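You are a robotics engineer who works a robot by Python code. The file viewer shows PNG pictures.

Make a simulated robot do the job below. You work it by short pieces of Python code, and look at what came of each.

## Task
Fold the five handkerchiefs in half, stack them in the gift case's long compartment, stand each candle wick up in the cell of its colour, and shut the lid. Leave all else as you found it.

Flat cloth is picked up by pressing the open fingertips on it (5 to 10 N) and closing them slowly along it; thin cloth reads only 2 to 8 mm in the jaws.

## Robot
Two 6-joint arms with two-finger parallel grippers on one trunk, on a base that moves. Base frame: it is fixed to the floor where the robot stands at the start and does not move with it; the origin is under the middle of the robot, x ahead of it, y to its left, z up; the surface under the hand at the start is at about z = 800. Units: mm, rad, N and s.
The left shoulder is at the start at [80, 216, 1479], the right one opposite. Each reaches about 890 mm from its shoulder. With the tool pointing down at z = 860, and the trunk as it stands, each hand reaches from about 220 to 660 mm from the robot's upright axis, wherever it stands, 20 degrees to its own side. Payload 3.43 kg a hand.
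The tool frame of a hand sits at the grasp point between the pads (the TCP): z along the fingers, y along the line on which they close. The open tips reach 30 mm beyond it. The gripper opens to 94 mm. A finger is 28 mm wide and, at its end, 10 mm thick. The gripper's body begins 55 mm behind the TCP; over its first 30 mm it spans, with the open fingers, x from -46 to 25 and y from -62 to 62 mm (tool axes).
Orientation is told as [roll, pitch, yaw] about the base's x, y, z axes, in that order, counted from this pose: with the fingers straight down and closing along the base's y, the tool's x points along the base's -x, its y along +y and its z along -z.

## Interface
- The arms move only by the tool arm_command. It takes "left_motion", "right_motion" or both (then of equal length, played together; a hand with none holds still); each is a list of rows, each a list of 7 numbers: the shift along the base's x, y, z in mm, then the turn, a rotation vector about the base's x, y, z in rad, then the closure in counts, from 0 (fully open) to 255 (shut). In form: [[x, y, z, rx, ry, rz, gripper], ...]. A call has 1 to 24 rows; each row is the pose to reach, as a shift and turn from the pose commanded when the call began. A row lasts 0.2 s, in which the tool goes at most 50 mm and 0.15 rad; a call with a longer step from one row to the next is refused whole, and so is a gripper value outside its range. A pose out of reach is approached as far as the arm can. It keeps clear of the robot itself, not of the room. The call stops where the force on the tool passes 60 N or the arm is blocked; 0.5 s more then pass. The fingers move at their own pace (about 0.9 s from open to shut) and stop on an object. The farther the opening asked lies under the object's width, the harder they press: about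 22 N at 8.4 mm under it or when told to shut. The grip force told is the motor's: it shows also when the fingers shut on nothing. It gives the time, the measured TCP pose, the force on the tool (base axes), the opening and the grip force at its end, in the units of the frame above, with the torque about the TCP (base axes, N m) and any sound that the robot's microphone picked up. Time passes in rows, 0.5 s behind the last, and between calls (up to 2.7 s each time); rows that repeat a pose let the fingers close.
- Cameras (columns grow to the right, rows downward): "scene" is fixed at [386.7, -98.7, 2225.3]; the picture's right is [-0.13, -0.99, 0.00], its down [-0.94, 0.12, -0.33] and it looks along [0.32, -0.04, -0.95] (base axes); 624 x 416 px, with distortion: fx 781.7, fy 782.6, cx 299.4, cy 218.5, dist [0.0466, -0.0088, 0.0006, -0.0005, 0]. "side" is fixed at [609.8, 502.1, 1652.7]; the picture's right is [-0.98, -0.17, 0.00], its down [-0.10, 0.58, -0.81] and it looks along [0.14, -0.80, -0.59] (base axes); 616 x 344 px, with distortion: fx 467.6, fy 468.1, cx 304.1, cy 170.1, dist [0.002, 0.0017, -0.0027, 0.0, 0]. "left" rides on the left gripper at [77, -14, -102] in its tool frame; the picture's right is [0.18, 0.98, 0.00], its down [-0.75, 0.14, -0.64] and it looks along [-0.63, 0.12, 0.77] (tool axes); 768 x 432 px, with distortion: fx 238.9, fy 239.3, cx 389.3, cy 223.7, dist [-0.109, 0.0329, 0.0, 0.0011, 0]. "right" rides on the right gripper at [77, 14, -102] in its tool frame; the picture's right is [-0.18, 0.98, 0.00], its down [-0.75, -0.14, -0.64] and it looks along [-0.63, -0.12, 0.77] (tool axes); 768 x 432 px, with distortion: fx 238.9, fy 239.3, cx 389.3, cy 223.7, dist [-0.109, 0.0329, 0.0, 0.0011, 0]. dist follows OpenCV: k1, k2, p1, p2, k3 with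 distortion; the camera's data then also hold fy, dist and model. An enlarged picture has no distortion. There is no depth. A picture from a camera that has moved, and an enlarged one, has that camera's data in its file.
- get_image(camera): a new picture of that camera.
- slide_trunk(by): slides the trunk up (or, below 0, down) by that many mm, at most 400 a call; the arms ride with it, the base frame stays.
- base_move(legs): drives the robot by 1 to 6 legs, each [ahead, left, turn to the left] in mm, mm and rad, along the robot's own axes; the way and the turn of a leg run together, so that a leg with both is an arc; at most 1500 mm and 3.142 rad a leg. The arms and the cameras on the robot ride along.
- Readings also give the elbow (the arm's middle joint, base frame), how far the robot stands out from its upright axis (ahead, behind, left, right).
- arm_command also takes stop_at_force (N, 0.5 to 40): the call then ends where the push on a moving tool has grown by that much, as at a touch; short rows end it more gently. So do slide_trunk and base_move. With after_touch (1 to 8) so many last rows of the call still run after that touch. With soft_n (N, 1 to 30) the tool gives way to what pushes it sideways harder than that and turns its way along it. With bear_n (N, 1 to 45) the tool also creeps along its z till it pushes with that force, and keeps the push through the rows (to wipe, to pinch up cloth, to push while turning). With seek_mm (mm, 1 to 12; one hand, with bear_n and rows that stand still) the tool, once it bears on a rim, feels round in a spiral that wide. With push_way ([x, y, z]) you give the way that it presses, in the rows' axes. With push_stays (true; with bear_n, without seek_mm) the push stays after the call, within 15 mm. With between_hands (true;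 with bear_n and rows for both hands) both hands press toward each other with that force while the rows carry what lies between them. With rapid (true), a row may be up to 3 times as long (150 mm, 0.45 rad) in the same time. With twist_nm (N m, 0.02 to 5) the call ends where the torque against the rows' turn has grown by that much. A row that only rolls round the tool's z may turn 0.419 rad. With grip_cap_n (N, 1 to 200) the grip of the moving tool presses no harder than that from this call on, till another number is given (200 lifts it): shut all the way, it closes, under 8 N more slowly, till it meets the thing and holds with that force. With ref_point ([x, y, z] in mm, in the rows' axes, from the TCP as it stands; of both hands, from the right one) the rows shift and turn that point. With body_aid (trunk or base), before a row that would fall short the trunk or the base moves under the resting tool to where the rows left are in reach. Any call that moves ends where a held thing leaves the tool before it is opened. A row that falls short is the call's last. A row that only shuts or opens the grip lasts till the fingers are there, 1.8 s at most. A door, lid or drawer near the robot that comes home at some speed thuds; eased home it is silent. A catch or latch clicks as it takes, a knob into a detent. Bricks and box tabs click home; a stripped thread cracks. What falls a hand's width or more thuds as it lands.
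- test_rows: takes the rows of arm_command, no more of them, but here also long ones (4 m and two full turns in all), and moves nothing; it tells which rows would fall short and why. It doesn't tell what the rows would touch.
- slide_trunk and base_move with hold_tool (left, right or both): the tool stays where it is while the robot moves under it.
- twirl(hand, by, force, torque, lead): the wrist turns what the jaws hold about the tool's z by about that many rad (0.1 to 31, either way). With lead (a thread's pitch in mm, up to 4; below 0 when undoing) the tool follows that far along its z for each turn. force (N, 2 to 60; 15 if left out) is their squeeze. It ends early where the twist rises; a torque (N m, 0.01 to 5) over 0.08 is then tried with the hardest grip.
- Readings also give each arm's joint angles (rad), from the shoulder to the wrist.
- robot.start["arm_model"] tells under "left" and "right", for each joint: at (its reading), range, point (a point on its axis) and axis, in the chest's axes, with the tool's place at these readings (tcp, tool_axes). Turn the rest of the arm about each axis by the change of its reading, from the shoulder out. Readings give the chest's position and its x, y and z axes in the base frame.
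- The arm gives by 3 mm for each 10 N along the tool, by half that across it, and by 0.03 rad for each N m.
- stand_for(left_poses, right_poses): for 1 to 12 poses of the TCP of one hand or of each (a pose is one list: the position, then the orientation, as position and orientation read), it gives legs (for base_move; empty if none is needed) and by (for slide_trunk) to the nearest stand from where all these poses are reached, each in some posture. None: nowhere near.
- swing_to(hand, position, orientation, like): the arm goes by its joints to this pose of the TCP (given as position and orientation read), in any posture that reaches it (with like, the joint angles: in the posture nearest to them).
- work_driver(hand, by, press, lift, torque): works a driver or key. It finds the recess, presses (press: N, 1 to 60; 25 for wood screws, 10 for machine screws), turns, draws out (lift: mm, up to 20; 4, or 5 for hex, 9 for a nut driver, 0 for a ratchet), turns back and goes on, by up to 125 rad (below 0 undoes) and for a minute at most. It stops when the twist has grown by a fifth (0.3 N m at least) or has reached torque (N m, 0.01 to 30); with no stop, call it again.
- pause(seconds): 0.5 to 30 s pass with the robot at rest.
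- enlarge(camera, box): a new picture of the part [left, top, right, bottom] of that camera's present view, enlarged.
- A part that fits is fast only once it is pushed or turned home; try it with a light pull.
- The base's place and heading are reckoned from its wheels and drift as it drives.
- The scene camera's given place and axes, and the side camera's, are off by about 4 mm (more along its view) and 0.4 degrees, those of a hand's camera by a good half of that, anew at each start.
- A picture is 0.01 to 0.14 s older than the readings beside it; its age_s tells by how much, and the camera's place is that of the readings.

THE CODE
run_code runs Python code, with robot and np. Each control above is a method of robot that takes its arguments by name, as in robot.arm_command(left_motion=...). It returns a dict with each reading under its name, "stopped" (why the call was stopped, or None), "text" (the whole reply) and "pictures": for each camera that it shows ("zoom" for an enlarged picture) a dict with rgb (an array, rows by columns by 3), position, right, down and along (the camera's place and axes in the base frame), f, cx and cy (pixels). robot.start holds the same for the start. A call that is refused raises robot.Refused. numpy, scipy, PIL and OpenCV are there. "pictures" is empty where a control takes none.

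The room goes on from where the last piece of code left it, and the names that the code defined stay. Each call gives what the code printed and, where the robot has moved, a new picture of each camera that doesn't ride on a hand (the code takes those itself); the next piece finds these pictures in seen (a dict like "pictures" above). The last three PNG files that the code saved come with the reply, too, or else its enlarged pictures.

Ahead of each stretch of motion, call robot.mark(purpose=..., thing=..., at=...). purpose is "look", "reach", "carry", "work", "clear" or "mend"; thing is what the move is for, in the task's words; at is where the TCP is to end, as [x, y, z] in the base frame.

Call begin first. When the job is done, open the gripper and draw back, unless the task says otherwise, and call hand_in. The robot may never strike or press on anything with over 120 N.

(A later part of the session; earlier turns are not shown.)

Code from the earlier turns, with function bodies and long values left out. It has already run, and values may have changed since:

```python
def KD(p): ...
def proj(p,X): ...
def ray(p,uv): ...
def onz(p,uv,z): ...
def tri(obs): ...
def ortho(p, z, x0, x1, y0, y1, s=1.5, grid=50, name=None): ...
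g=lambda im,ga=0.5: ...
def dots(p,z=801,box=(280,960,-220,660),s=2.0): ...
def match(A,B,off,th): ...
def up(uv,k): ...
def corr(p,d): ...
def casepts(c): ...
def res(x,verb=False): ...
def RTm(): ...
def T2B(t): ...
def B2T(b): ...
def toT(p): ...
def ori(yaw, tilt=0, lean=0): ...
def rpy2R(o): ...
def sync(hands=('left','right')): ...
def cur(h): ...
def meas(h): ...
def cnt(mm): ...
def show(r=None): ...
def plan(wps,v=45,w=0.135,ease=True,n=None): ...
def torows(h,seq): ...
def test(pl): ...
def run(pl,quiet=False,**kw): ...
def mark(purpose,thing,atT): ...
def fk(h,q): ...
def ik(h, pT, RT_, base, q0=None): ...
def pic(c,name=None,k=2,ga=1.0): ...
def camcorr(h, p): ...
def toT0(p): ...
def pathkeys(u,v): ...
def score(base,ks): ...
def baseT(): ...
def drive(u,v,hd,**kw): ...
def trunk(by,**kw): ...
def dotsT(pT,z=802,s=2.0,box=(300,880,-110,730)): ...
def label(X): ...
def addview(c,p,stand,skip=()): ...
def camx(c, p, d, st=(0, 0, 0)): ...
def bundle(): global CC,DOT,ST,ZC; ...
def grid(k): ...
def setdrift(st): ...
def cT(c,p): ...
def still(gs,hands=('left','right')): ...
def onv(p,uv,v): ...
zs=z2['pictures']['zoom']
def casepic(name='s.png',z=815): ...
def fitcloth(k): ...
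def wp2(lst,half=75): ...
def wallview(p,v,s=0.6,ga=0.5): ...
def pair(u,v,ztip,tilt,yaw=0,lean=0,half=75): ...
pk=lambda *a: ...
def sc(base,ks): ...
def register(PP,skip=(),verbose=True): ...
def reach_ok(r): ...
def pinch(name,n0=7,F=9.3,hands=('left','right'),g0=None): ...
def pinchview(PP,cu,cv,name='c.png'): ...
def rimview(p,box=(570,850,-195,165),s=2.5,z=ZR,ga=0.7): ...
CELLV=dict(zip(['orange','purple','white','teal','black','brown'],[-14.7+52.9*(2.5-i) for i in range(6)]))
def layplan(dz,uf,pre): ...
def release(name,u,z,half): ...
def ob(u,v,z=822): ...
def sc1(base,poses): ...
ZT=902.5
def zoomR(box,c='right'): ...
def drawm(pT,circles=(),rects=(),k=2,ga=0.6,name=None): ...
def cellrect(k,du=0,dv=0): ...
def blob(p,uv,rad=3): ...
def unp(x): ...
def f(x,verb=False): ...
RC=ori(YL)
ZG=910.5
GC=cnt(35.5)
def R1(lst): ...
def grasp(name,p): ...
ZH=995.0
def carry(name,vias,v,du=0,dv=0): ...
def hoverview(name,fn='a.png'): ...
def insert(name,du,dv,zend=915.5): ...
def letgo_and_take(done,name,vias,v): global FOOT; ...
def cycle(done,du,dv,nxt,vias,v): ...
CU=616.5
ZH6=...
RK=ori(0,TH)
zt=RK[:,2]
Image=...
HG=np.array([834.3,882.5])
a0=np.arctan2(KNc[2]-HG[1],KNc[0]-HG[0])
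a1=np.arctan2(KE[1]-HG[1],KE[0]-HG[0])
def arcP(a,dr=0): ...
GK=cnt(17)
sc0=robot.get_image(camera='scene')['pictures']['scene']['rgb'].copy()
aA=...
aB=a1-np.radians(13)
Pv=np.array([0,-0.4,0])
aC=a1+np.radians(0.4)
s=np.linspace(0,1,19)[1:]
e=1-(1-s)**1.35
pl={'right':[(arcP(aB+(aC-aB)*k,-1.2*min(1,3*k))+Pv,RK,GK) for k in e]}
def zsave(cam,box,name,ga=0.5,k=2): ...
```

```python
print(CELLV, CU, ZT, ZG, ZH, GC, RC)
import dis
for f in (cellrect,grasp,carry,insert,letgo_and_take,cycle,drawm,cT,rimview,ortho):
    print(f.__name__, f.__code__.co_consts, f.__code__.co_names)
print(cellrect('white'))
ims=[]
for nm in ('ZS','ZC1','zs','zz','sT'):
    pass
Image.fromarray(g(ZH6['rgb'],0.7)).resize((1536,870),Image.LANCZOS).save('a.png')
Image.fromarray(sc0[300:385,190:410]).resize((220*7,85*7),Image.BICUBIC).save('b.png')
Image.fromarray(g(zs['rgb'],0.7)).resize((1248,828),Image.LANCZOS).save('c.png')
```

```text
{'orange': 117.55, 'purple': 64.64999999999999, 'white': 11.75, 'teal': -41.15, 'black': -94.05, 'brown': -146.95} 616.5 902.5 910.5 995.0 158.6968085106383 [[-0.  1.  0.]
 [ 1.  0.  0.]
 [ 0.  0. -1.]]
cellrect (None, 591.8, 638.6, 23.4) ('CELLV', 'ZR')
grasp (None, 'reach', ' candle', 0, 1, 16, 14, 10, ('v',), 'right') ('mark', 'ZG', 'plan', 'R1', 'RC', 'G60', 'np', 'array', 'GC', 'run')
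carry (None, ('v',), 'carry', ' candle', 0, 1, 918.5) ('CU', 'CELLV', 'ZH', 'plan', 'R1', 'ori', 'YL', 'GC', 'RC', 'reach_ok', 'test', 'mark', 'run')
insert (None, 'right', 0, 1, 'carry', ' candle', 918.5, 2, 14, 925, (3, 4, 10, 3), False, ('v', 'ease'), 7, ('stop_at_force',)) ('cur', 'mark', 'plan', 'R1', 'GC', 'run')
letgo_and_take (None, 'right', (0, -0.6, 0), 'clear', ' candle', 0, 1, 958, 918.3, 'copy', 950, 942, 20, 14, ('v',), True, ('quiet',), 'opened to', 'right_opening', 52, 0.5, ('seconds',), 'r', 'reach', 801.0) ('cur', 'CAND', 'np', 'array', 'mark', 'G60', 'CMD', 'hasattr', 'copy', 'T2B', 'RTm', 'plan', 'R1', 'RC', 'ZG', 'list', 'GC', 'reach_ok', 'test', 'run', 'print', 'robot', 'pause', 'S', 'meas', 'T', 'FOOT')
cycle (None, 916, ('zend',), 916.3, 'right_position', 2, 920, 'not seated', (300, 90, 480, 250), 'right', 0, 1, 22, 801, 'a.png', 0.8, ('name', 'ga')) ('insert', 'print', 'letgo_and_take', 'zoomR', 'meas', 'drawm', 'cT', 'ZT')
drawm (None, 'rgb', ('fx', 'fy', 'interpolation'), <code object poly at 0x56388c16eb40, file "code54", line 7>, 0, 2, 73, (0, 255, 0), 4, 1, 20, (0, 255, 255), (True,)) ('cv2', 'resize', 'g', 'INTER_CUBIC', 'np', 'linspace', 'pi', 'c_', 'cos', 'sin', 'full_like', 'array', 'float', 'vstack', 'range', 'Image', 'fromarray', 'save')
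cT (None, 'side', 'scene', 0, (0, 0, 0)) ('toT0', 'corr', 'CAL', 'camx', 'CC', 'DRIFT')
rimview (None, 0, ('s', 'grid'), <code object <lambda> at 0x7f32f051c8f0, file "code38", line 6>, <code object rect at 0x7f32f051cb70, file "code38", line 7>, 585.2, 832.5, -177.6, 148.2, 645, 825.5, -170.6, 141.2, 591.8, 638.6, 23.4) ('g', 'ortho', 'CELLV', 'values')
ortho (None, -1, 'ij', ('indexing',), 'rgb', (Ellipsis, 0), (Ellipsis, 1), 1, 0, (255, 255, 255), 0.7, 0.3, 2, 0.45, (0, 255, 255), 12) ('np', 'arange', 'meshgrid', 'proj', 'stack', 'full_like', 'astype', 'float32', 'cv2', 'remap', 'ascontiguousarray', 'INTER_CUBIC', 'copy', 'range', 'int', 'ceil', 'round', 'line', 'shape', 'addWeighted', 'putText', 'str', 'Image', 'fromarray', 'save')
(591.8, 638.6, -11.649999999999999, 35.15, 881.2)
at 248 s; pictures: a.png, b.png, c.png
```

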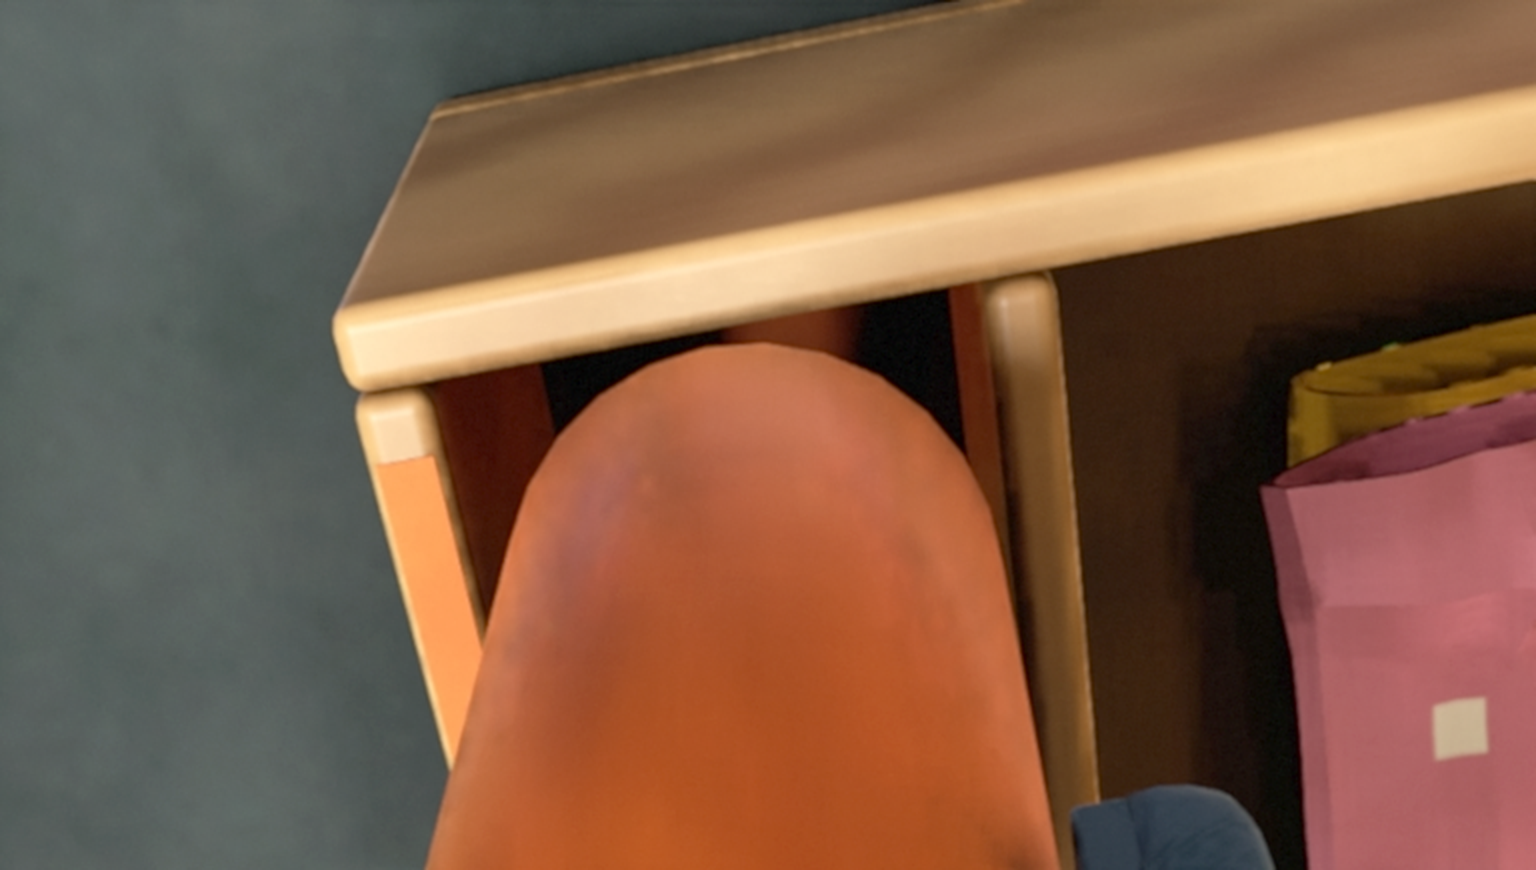

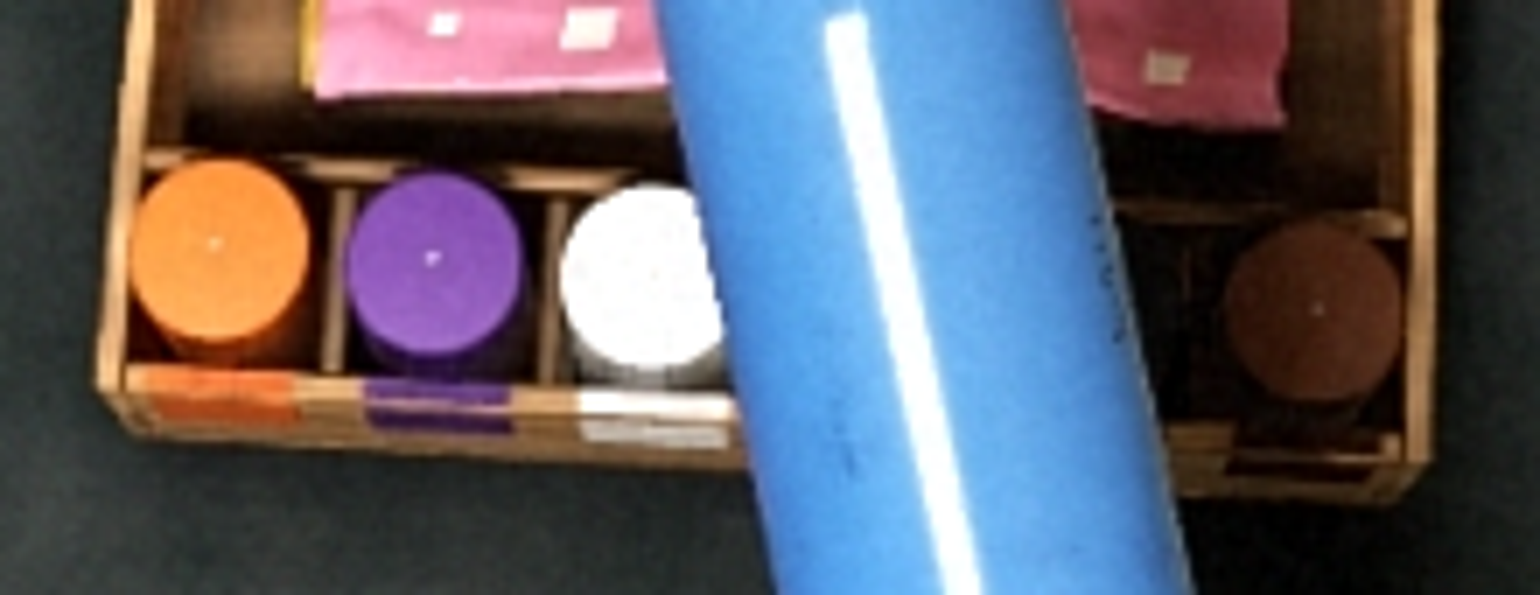

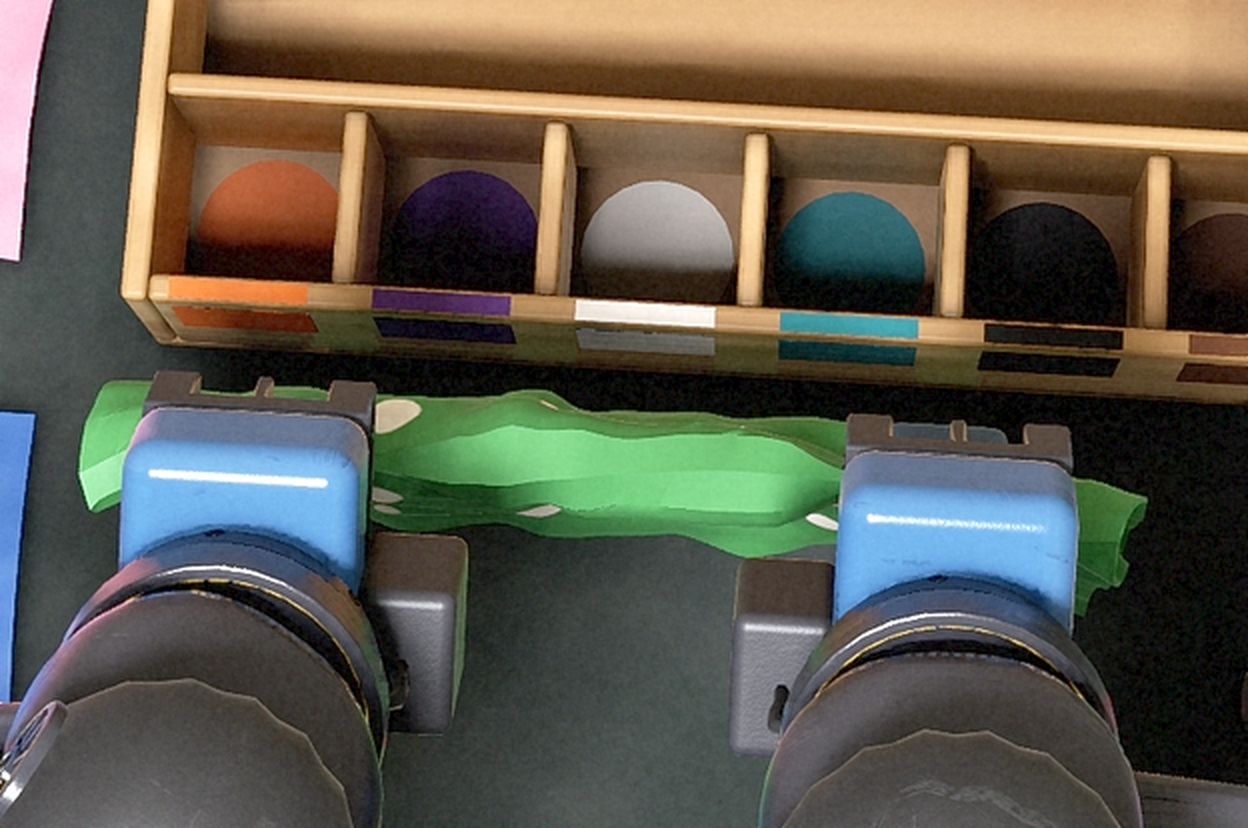

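```python
import cv2
def frontview(pT,u,v0,v1,z0,z1,s=10):
    vs=np.arange(v0,v1,-1/s); zs_=np.arange(z1,z0,-1/s)
    Z_,V_=np.meshgrid(zs_,vs,indexing='ij')
    X=np.stack([np.full_like(V_,u),V_,Z_],-1)
    uv=proj(pT,X.reshape(-1,3)).reshape(V_.shape+(2,)).astype(np.float32)
    return cv2.remap(np.ascontiguousarray(pT['rgb']),uv[...,0],uv[...,1],cv2.INTER_CUBIC),vs,zs_
full_=cT('right',robot.get_image(camera='right')['pictures']['right'])
print(full_['position'])
FZ={}
for k,v in CELLV.items():
    c=proj(full_,np.array([[605,v,897.]]))[0]
    box=[int(c[0]-64),int(c[1]-36),int(c[0]+64),int(c[1]+36)]
    acc=[]
    for j in range(4):
        z=robot.enlarge(camera='right',box=box)['pictures']['zoom']; acc.append(z['rgb'].astype(np.float32))
    z=dict(z); z['rgb']=np.mean(acc,0).astype(np.float32)
    FZ[k]=cT('right',z)
rows=[]
for k,v in CELLV.items():
    im,vs,zs_=frontview(FZ[k],615,v+38,v-38,872,922,s=6.6)
    rows.append(np.clip(255*(np.clip(im,0,255)/255)**0.45,0,255).astype(np.uint8))
h=min(r.shape[0] for r in rows); w=min(r.shape[1] for r in rows)
rows=[r[:h,:w] for r in rows]
Image.fromarray(np.vstack([np.hstack(rows[:3]),np.hstack(rows[3:])])).save('a.png')
```

```text
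[424.915  -0.345 932.879]
at 248 s; pictures: a.png
```

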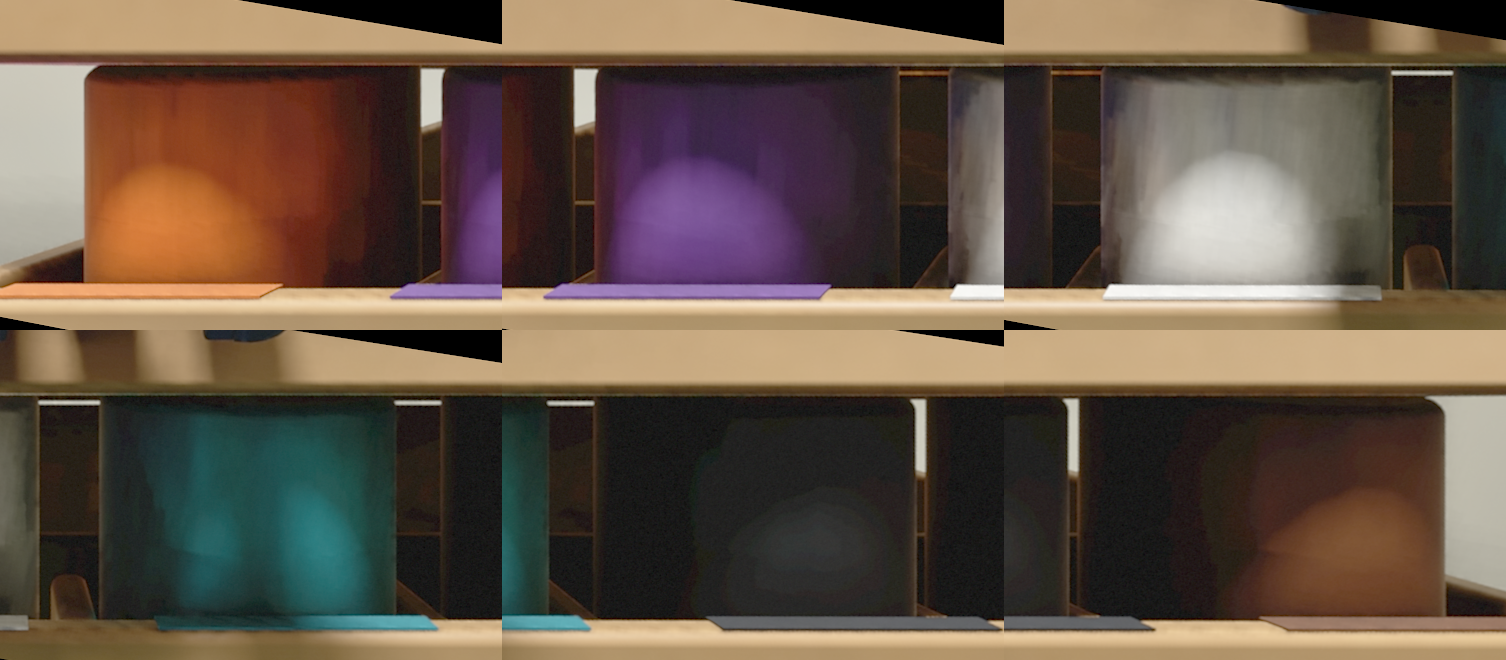

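```python
import matplotlib
matplotlib.use('Agg')
import matplotlib.pyplot as plt
approx={'orange':(85,421),'purple':(596-502,899-502),'white':(1102-1004,1392-1004),'teal':(100,396),'black':(594-502,915-502),'brown':(1080-1004,1445-1004)}
fig,ax=plt.subplots(6,2,figsize=(15,14))
for i,(k,v) in enumerate(CELLV.items()):
    for j,px in enumerate(approx[k]):
        ve=v+38-px/6.6
        for (za,zb) in ((884,890),(893,899),(902,907)):
            im,vs,zs_=frontview(FZ[k],615,ve+2,ve-2,za,zb,s=25)
            ax[i,j].plot(vs,im.mean((0,2)),label=str(za))
        ax[i,j].set_title(k); ax[i,j].grid(); ax[i,j].invert_xaxis()
ax[0,0].legend()
plt.tight_layout(); plt.savefig('a.png',dpi=90)
```

```text
Traceback (most recent call last):
  File "code85", line 1, in <module>
    import matplotlib
ModuleNotFoundError: No module named 'matplotlib'
at 248 s; pictures: none, as the robot has not moved
```

```python
approx={'orange':(85,421),'purple':(596-502,899-502),'white':(1102-1004,1392-1004),'teal':(100,396),'black':(594-502,915-502),'brown':(1080-1004,1445-1004)}
can=np.full((6*160,2*700,3),255,np.uint8)
EDG={}
from scipy.ndimage import gaussian_filter1d as gf1
for i,(k,v) in enumerate(CELLV.items()):
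    for j,px in enumerate(approx[k]):
        ve=v+38-px/6.6
        out=[]
        for c,(za,zb) in zip(((255,0,0),(0,160,0),(0,0,255)),((884,890),(893,899),(902,907))):
            im,vs,zs_=frontview(FZ[k],615,ve+2,ve-2,za,zb,s=25)
            p=im.mean((0,2)); pn=(p-p.min())/(p.max()-p.min())
            pts=np.c_[j*700+20+np.arange(len(p))*6.5,i*160+150-pn*130].astype(np.int32)
            cv2.polylines(can,[pts],False,c,1)
            d=gf1(p,2,order=1); m=np.argmax(np.abs(d)); out.append(round(vs[m],2))
        EDG[k,j]=out
        for vv in np.arange(np.ceil((ve-2)*2)/2,ve+2,0.5):
            x=int(j*700+20+(ve+2-vv)*25*6.5); cv2.line(can,(x,i*160+20),(x,i*160+150),(200,200,200),1); cv2.putText(can,'%.1f'%vv,(x-20,i*160+15),0,0.4,(0,0,0))
        print(k,j,out)
Image.fromarray(can).save('a.png')
```

```text
orange 0 [np.float64(142.83), np.float64(142.87), np.float64(142.91)]
orange 1 [np.float64(91.68), np.float64(91.68), np.float64(91.8)]
purple 0 [np.float64(88.73), np.float64(88.73), np.float64(88.65)]
purple 1 [np.float64(42.46), np.float64(42.46), np.float64(42.46)]
white 0 [np.float64(35.14), np.float64(35.14), np.float64(35.14)]
white 1 [np.float64(-9.04), np.float64(-9.04), np.float64(-9.04)]
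teal 0 [np.float64(-18.1), np.float64(-18.06), np.float64(-18.06)]
teal 1 [np.float64(-63.11), np.float64(-63.15), np.float64(-63.15)]
black 0 [np.float64(-69.79), np.float64(-69.75), np.float64(-69.75)]
black 1 [np.float64(-118.83), np.float64(-119.99), np.float64(-118.71)]
brown 0 [np.float64(-118.79), np.float64(-119.95), np.float64(-118.67)]
brown 1 [np.float64(-175.69), np.float64(-175.73), np.float64(-175.73)]
at 248 s; pictures: a.png
```

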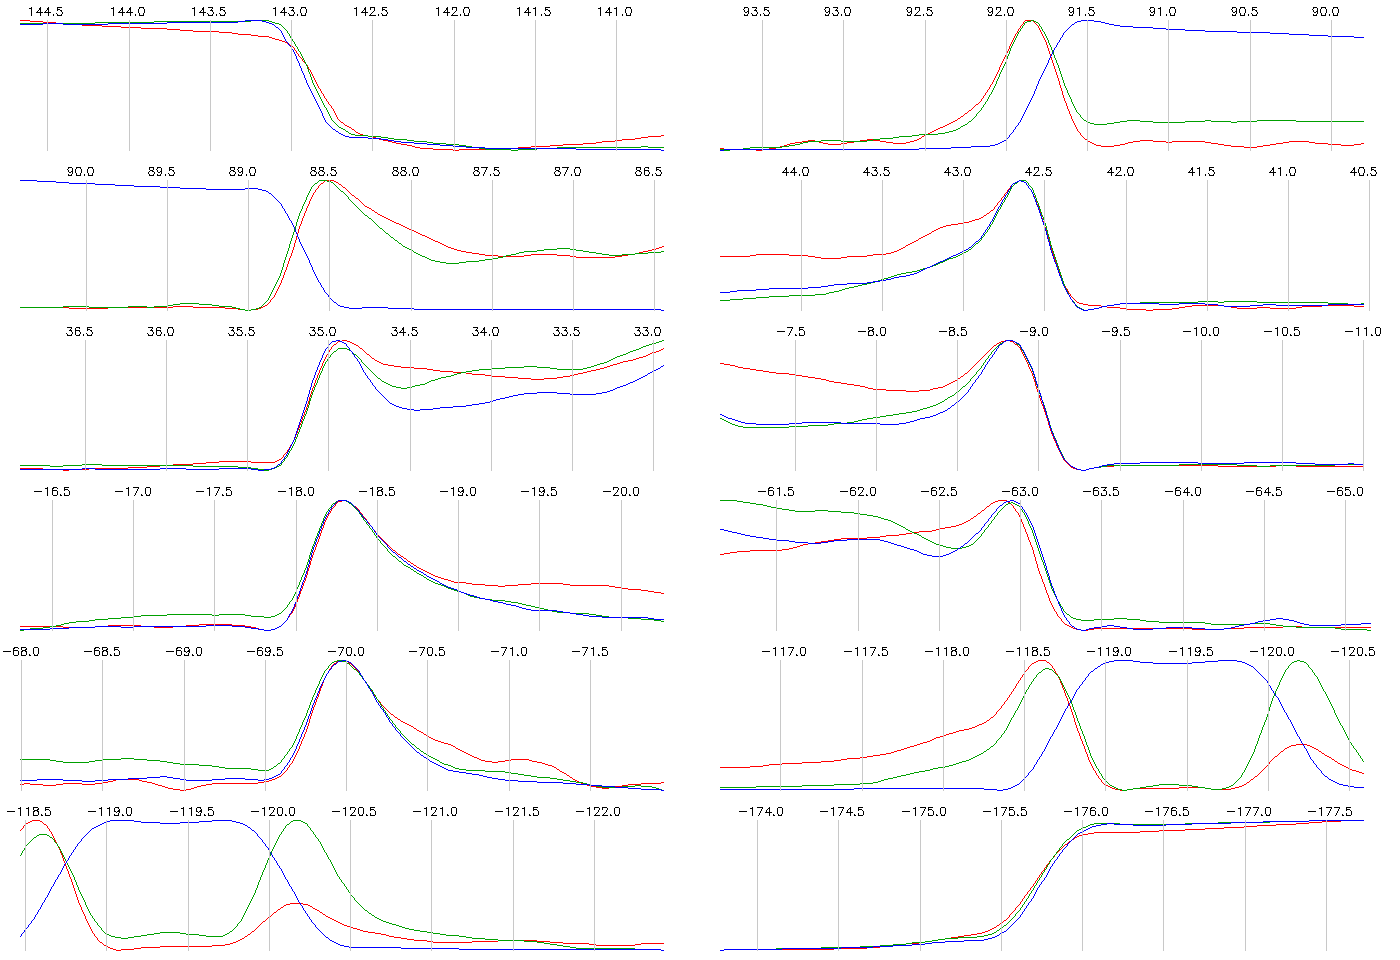

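```python
E2={'orange':(142.90,91.74),'purple':(88.70,42.50),'white':(35.10,-9.0),'teal':(-18.10,-63.11),'black':(-69.79,-118.78),'brown':(-120.03,-175.73)}
Cc=full_['position']
for Rr in (21.5,21.75,22.0):
    print('R',Rr)
    for k,(a,b) in E2.items():
        t1=np.arctan2(a-Cc[1],615-Cc[0]); t2=np.arctan2(b-Cc[1],615-Cc[0])
        d=Rr/np.sin((t1-t2)/2); m=(t1+t2)/2
        print('  ',k,round(Cc[0]+d*np.cos(m),2),round(Cc[1]+d*np.sin(m),2),'front',round(Cc[0]+d*np.cos(m)-Rr,2))
# heights of horizontal edges along the front
for k,v in CELLV.items():
    vv=Cc[1]+(v-Cc[1])*(585.2-Cc[0])/(585.2-Cc[0])
    im,vs,zs_=frontview(FZ[k],585.2,vv+4,vv-4,874,920,s=20)
    p=im.mean((1,2)); d=gf1(p,1.5,order=1)
    from scipy.signal import find_peaks
    pk_,_=find_peaks(np.abs(d),height=0.6)
    print(k,[(round(zs_[i],2),round(d[i],1)) for i in pk_])
```

```text
R 21.5
   orange 613.7 115.0 front 592.2
   purple 613.28 64.15 front 591.78
   white 611.95 12.66 front 590.45
   teal 611.73 -39.39 front 590.23
   black 612.02 -91.59 front 590.52
   brown 611.45 -143.2 front 589.95
R 21.75
   orange 615.9 116.34 front 594.15
   purple 615.47 64.9 front 593.72
   white 614.13 12.81 front 592.38
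   teal 613.9 -39.84 front 592.15
   black 614.19 -92.65 front 592.44
   brown 613.62 -144.86 front 591.87
R 22.0
   orange 618.1 117.68 front 596.1
   purple 617.66 65.65 front 595.66
   white 616.3 12.96 front 594.3
   teal 616.07 -40.3 front 594.07
   black 616.37 -93.71 front 594.37
   brown 615.79 -146.53 front 593.79
orange [(np.float64(916.9), np.float32(-4.9)), (np.float64(915.75), np.float32(5.3)), (np.float64(915.3), np.float32(1.3)), (np.float64(915.05), np.float32(-1.2)), (np.float64(913.05), np.float32(0.7)), (np.float64(893.15), np.float32(-0.8)), (np.float64(892.1), np.float32(-0.8)), (np.float64(887.5), np.float32(15.8)), (np.float64(886.0), np.float32(-8.4)), (np.float64(885.5), np.float32(13.9)), (np.float64(883.9), np.float32(-3.6)), (np.float64(880.95), np.float32(-2.7)), (np.float64(880.6), np.float32(-2.8)), (np.float64(880.1), np.float32(-2.8))]
purple [(np.float64(916.85), np.float32(-5.1)), (np.float64(915.7), np.float32(1.5)), (np.float64(915.4), np.float32(-3.7)), (np.float64(887.4), np.float32(10.6)), (np.float64(885.9), np.float32(-7.7)), (np.float64(885.4), np.float32(16.2)), (np.float64(884.55), np.float32(-4.2)), (np.float64(883.8), np.float32(-4.2)), (np.float64(877.85), np.float32(-3.0)), (np.float64(877.35), np.float32(-3.6))]
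white [(np.float64(916.85), np.float32(-4.3)), (np.float64(915.7), np.float32(5.0)), (np.float64(915.4), np.float32(-7.9)), (np.float64(912.75), np.float32(1.5)), (np.float64(904.05), np.float32(1.3)), (np.float64(903.85), np.float32(1.3)), (np.float64(902.9), np.float32(1.3)), (np.float64(901.8), np.float32(1.0)), (np.float64(901.25), np.float32(0.8)), (np.float64(900.65), np.float32(0.7)), (np.float64(898.2), np.float32(0.6)), (np.float64(890.35), np.float32(-0.7)), (np.float64(889.0), np.float32(-1.4)), (np.float64(888.5), np.float32(-1.2)), (np.float64(887.8), np.float32(-2.5)), (np.float64(887.3), np.float32(21.8)), (np.float64(886.8), np.float32(1.0)), (np.float64(885.85), np.float32(-11.8)), (np.float64(885.5), np.float32(-14.3)), (np.float64(885.2), np.float32(12.7)), (np.float64(884.5), np.float32(-7.0)), (np.float64(883.75), np.float32(-3.2)), (np.float64(877.7), np.float32(-2.5)), (np.float64(877.4), np.float32(7.0)), (np.float64(877.1), np.float32(-8.3))]
teal [(np.float64(916.95), np.float32(-3.2)), (np.float64(916.25), np.float32(-0.9)), (np.float64(915.7), np.float32(1.4)), (np.float64(915.4), np.float32(-2.8)), (np.float64(887.25), np.float32(2.1)), (np.float64(885.05), np.float32(2.4)), (np.float64(883.65), np.float32(-0.7)), (np.float64(877.25), np.float32(-2.6))]
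black [(np.float64(916.75), np.float32(-5.8)), (np.float64(916.15), np.float32(-0.7)), (np.float64(915.65), np.float32(0.9)), (np.float64(915.3), np.float32(-2.6)), (np.float64(887.15), np.float32(5.1)), (np.float64(885.65), np.float32(-4.6)), (np.float64(885.2), np.float32(14.4)), (np.float64(883.45), np.float32(-3.2)), (np.float64(877.55), np.float32(-0.8)), (np.float64(877.0), np.float32(-9.5))]
brown [(np.float64(916.8), np.float32(-6.1)), (np.float64(915.3), np.float32(8.2)), (np.float64(914.85), np.float32(-1.8)), (np.float64(914.45), np.float32(-1.0)), (np.float64(892.1), np.float32(-1.2)), (np.float64(891.3), np.float32(-0.9)), (np.float64(887.05), np.float32(7.6)), (np.float64(885.55), np.float32(-5.4)), (np.float64(885.15), np.float32(12.7)), (np.float64(883.35), np.float32(-3.0)), (np.float64(876.9), np.float32(-7.2))]
at 248 s; pictures: none, as the robot has not moved
```

```python
def avgzoom(cam,box,n=3):
    acc=[]
    for j in range(n):
        z=robot.enlarge(camera=cam,box=box)['pictures']['zoom']; acc.append(z['rgb'].astype(np.float32))
    z=dict(z); z['rgb']=np.mean(acc,0).astype(np.float32)
    return cT(cam,z)
def zat(X,w=64):
    c=proj(full_,np.array([X],float))[0]
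    return avgzoom('right',[int(c[0]-w),int(c[1]-w*9/16),int(c[0]+w),int(c[1]+w*9/16)])
LZ={}; LAB={}
for k,v in CELLV.items():
    LZ[k]=zat([585.2,v,862],80)
    im,vs,zs_=frontview(LZ[k],585.2,v+26,v-26,855,865,s=15)
    p=im.mean(0); d=np.linalg.norm(gf1(p,1.5,axis=0,order=1),axis=1)
    n=len(d)//2
    def sub(d,i): return i+0.5*(d[i-1]-d[i+1])/(d[i-1]-2*d[i]+d[i+1])
    i1=np.argmax(d[50:n-100])+50; i2=np.argmax(d[n+100:-50])+n+100
    a=vs[0]-sub(d,i1)/15; b=vs[0]-sub(d,i2)/15
    im,vs,zs_=frontview(LZ[k],585.2,v+8,v-8,838,882,s=15)
    p=im.mean(1); d=np.linalg.norm(gf1(p,1.5,axis=0,order=1),axis=1); n=len(d)//2
    j1=np.argmax(d[10:n])+10; j2=np.argmax(d[n:-10])+n
    zt_=zs_[0]-sub(d,j1)/15; zb_=zs_[0]-sub(d,j2)/15
    LAB[k]=(a,b,zt_,zb_)
    print(k,np.round([a,b,(a+b)/2,a-b,zt_,zb_,zt_-zb_],2))
CL=zat([585.2,143,900],70); CR=zat([585.2,-172,900],70)
i1,_,_=frontview(CL,585.2,158,128,872,930,s=16); i2,_,_=frontview(CR,585.2,-157,-187,872,930,s=16)
im=np.clip(np.hstack([i1,i2[:i1.shape[0]]]),0,255).astype(np.uint8); im=g(im,0.7).copy()
for x in range(0,im.shape[1],80): cv2.line(im,(x,0),(x,12),(255,0,0),1)
Image.fromarray(im).save('a.png')
```

```text
Traceback (most recent call last):
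  File "code88", line 12, in <module>
    LZ[k]=zat([585.2,v,862],80)
          ~~~^^^^^^^^^^^^^^^^^^
  File "code88", line 9, in zat
    return avgzoom('right',[int(c[0]-w),int(c[1]-w*9/16),int(c[0]+w),int(c[1]+w*9/16)])
  File "code88", line 4, in avgzoom
    z=robot.enlarge(camera=cam,box=box)['pictures']['zoom']; acc.append(z['rgb'].astype(np.float32))
      ~~~~~~~~~~~~~^^^^^^^^^^^^^^^^^^^^
Refused: -10 is not a number from 0 to 432
at 248 s; pictures: none, as the robot has not moved
```

```python
def zat(X,w=64):
    c=proj(full_,np.array([X],float))[0]
    hh=int(w*9/16); x0=int(np.clip(c[0]-w,0,768-2*w)); y0=int(np.clip(c[1]-hh,0,432-2*hh))
    return avgzoom('right',[x0,y0,x0+2*w,y0+2*hh])
LZ={}; LAB={}
def sub(d,i): return i+0.5*(d[i-1]-d[i+1])/(d[i-1]-2*d[i]+d[i+1])
for k,v in CELLV.items():
    LZ[k]=zat([585.2,v,862],80)
    im,vs,zs_=frontview(LZ[k],585.2,v+26,v-26,855,865,s=15)
    p=im.mean(0); d=np.linalg.norm(gf1(p,1.5,axis=0,order=1),axis=1)
    n=len(d)//2
    i1=np.argmax(d[50:n-100])+50; i2=np.argmax(d[n+100:-50])+n+100
    a=vs[0]-sub(d,i1)/15; b=vs[0]-sub(d,i2)/15
    im,vs,zs_=frontview(LZ[k],585.2,v+8,v-8,838,882,s=15)
    p=im.mean(1); d=np.linalg.norm(gf1(p,1.5,axis=0,order=1),axis=1); n=len(d)//2
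    j1=np.argmax(d[10:n])+10; j2=np.argmax(d[n:-10])+n
    zt_=zs_[0]-sub(d,j1)/15; zb_=zs_[0]-sub(d,j2)/15
    LAB[k]=(a,b,zt_,zb_)
    print(k,np.round([a,b,(a+b)/2,a-b,zt_,zb_,zt_-zb_],2))
CL=zat([585.2,143,900],70); CR=zat([585.2,-172,900],70)
i1,_,_=frontview(CL,585.2,158,128,872,930,s=16); i2,_,_=frontview(CR,585.2,-157,-187,872,930,s=16)
im=np.clip(np.hstack([i1,i2[:i1.shape[0]]]),0,255).astype(np.uint8); im=g(im,0.7).copy()
for x in range(0,im.shape[1],80): cv2.line(im,(x,0),(x,12),(255,0,0),1)
Image.fromarray(im).save('a.png')
```

```text
orange [138.28  98.79 118.53  39.49 877.33 843.79  33.54]
purple [ 81.98  46.23  64.1   35.75 877.28 843.58  33.71]
white [ 29.6   -6.32  11.64  35.92 877.39 843.34  34.05]
teal [-23.2  -59.11 -41.15  35.91 877.13 843.23  33.9 ]
black [ -76.   -112.18  -94.09   36.18  877.01  843.07   33.95]
brown [-128.95 -165.47 -147.21   36.52  876.82  842.85   33.98]
at 248 s; pictures: a.png
```

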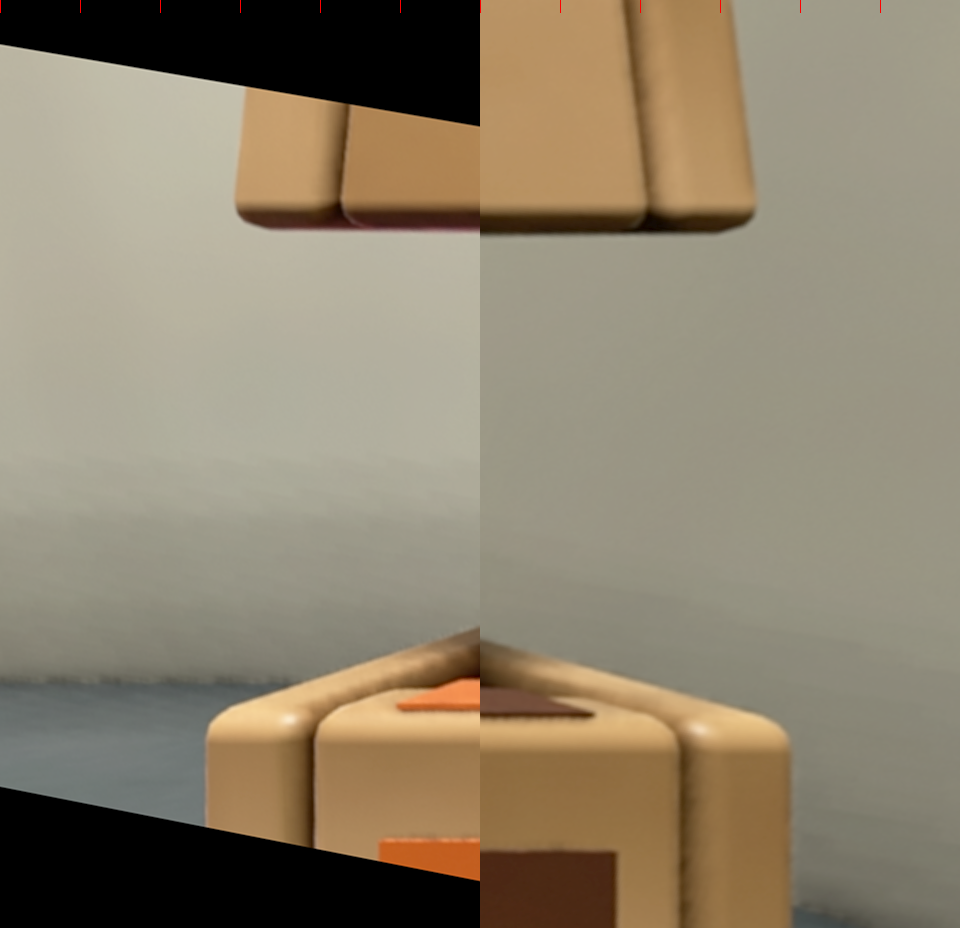

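```python
p,_,_=cur('right'); kn=p+21*zt
aN=np.arctan2(kn[2]-HG[1],kn[0]-HG[0]); print(np.degrees(aN),np.hypot(kn[0]-HG[0],kn[2]-HG[1]))
aO=a0+np.radians(0.3)
s=np.linspace(0,1,25)[1:]
e=0.15*s+0.85*(3*s**2-2*s**3)
pl={'right':[(arcP(aN+(aO-aN)*k,-1.2*(1-k))+np.array([0,0.2-0.7*k,0]),RK,GK) for k in e]}
if reach_ok(test(pl)):
    mark('mend','lid',pl['right'][-1][0])
    run(pl)
    pr=pic('right','r_knob.png',ga=0.7)
    SZ1=avgzoom('side',[320,230,420,344-0])
    Image.fromarray(g(np.clip(SZ1['rgb'],0,255).astype(np.uint8),0.6)).resize((SZ1['rgb'].shape[1]*3,SZ1['rgb'].shape[0]*3),Image.LANCZOS).save('s_z.png')
```

```text
167.6821630366054 269.3000721260405
24 rows: every row is in reach
t 252.7 stopped None base [77.2, 34.1, -0.177] chest z 1490.9
  left T [454.3 362.8 970.1] z [ 0.203 -0.002 -0.979] y [-0.979  0.011 -0.203] F [-1.   0.  -0.9] M [ 0.04 -0.41 -0.14] open 36.1 gf 0.1 q [0.353, -0.222, 0.0, 2.04, 0.072, -1.627, 1.227]
  right T [ 843.8  -17.3 1161.3] z [ 0.86   0.001 -0.511] y [0.002 1.    0.005] F [-5.4 -1.3 -4.2] M [0.21 0.11 0.43] open 21.6 gf 10.8 q [-0.279, 0.553, 0.0, 1.335, -0.298, -0.89, 0.337]
at 253 s; pictures: scene, side, r_knob.png, s_z.png
```

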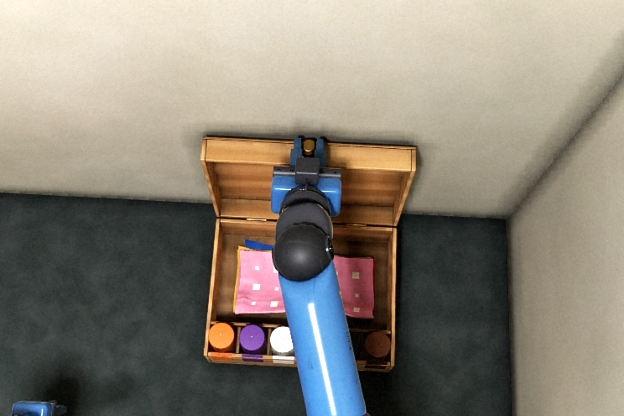

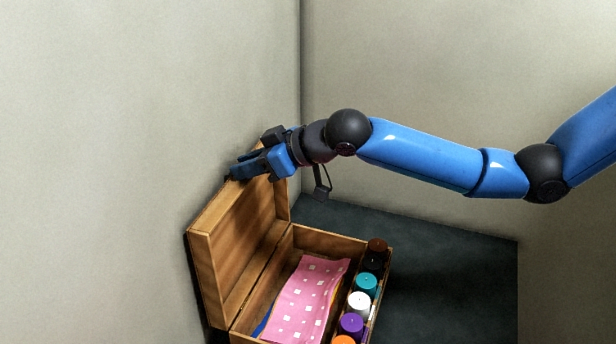

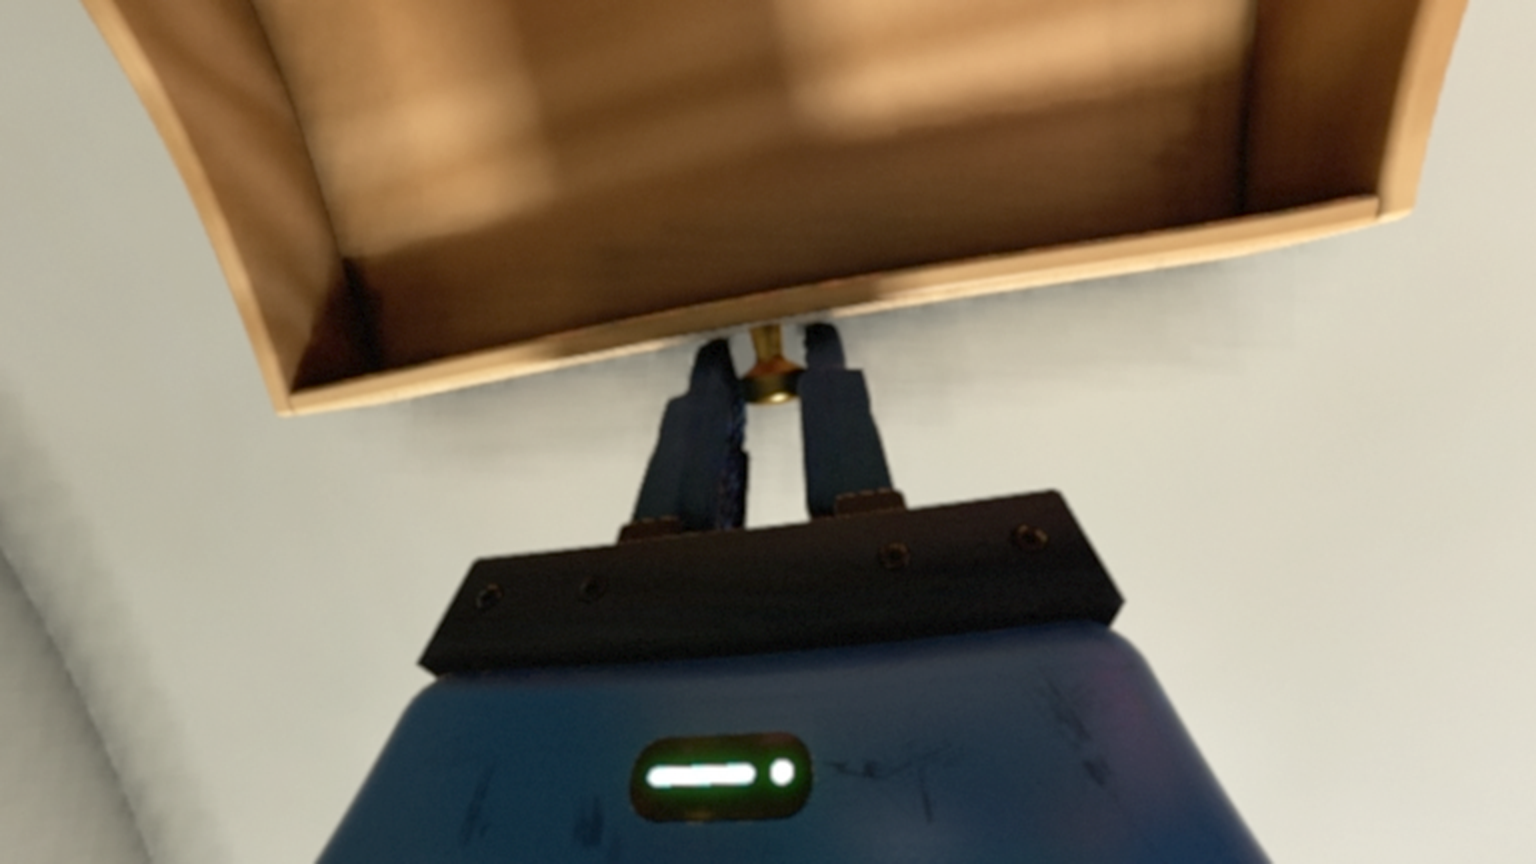

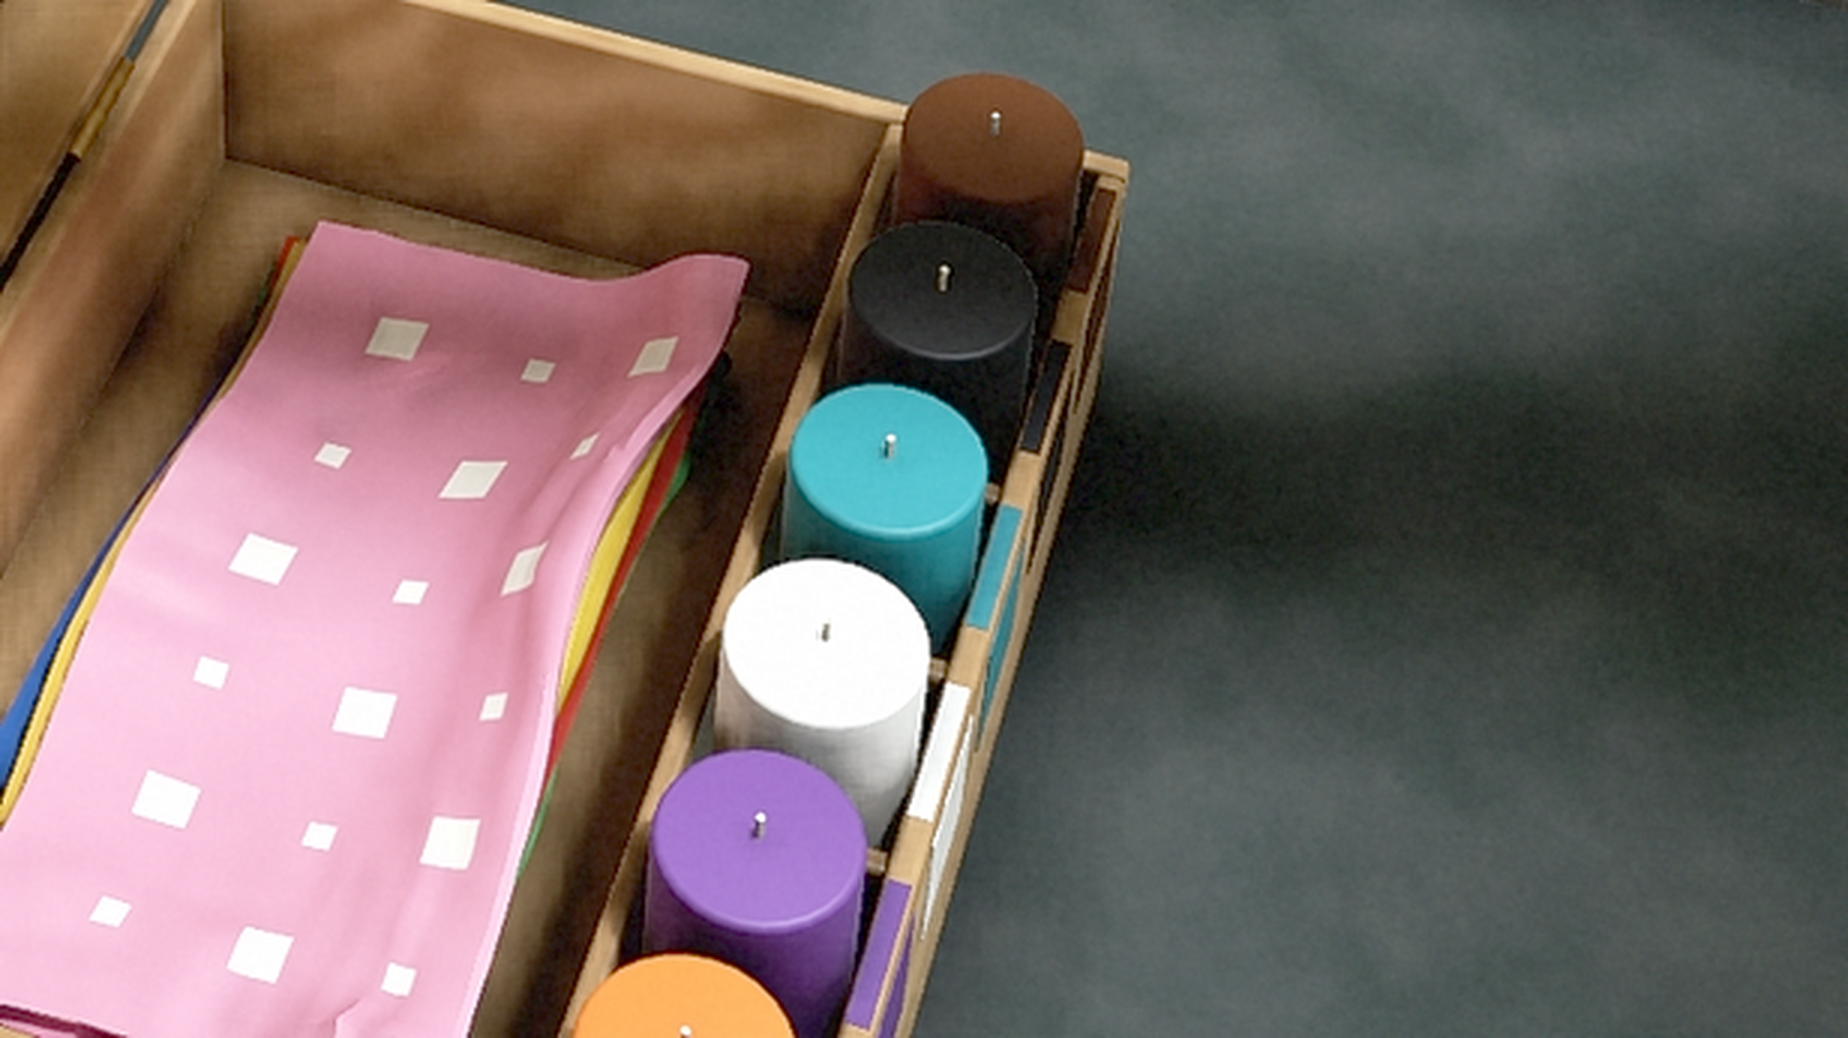

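```python
def topview(pT,z,u0,u1,v0,v1,s=10):
    us=np.arange(u1,u0,-1/s); vs=np.arange(v1,v0,-1/s)
    U_,V_=np.meshgrid(us,vs,indexing='ij')
    X=np.stack([U_,V_,np.full_like(U_,z)],-1)
    uv=proj(pT,X.reshape(-1,3)).reshape(U_.shape+(2,)).astype(np.float32)
    return cv2.remap(np.ascontiguousarray(pT['rgb']),uv[...,0],uv[...,1],cv2.INTER_CUBIC),us,vs
FS={c:cT(c,robot.get_image(camera=c)['pictures'][c]) for c in ('side','scene')}
def zfix(c,X,w,n=3):
    H_,W_=FS[c]['rgb'].shape[:2]
    q=proj(FS[c],np.array([X],float))[0]; hh=int(w*H_/W_)
    x0=int(np.clip(q[0]-w,0,W_-2*w)); y0=int(np.clip(q[1]-hh,0,H_-2*hh))
    return avgzoom(c,[x0,y0,x0+2*w,y0+2*hh],n)
def u8(a,ga=0.6): return (255*(np.clip(a,0,255)/255)**ga).astype(np.uint8)
TZ={}
for c in ('scene','side'):
    rows=[[],[]]
    for k,v in CELLV.items():
        TZ[c,k]=zfix(c,[610,v,900],48)
        for j,z in enumerate((910.5,881.2)):
            im,us,vs=topview(TZ[c,k],z,578,652,v-26.45,v+26.45,s=5)
            im=u8(im).copy()
            if j==0: cv2.circle(im,(int(26.45*5*16),int((652-616)*5*16)),22*5*16,(0,255,0),1,cv2.LINE_AA,4)
            else:
                for uu in (585.2,592,638.6): cv2.line(im,(0,int((652-uu)*5)),(30,int((652-uu)*5)),(0,255,0),1)
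            rows[j].append(im[:370,:264])
    Image.fromarray(np.vstack([np.hstack(r) for r in rows])).save(c+'_t.png')
```

```text
at 253 s; pictures: scene_t.png, side_t.png
```

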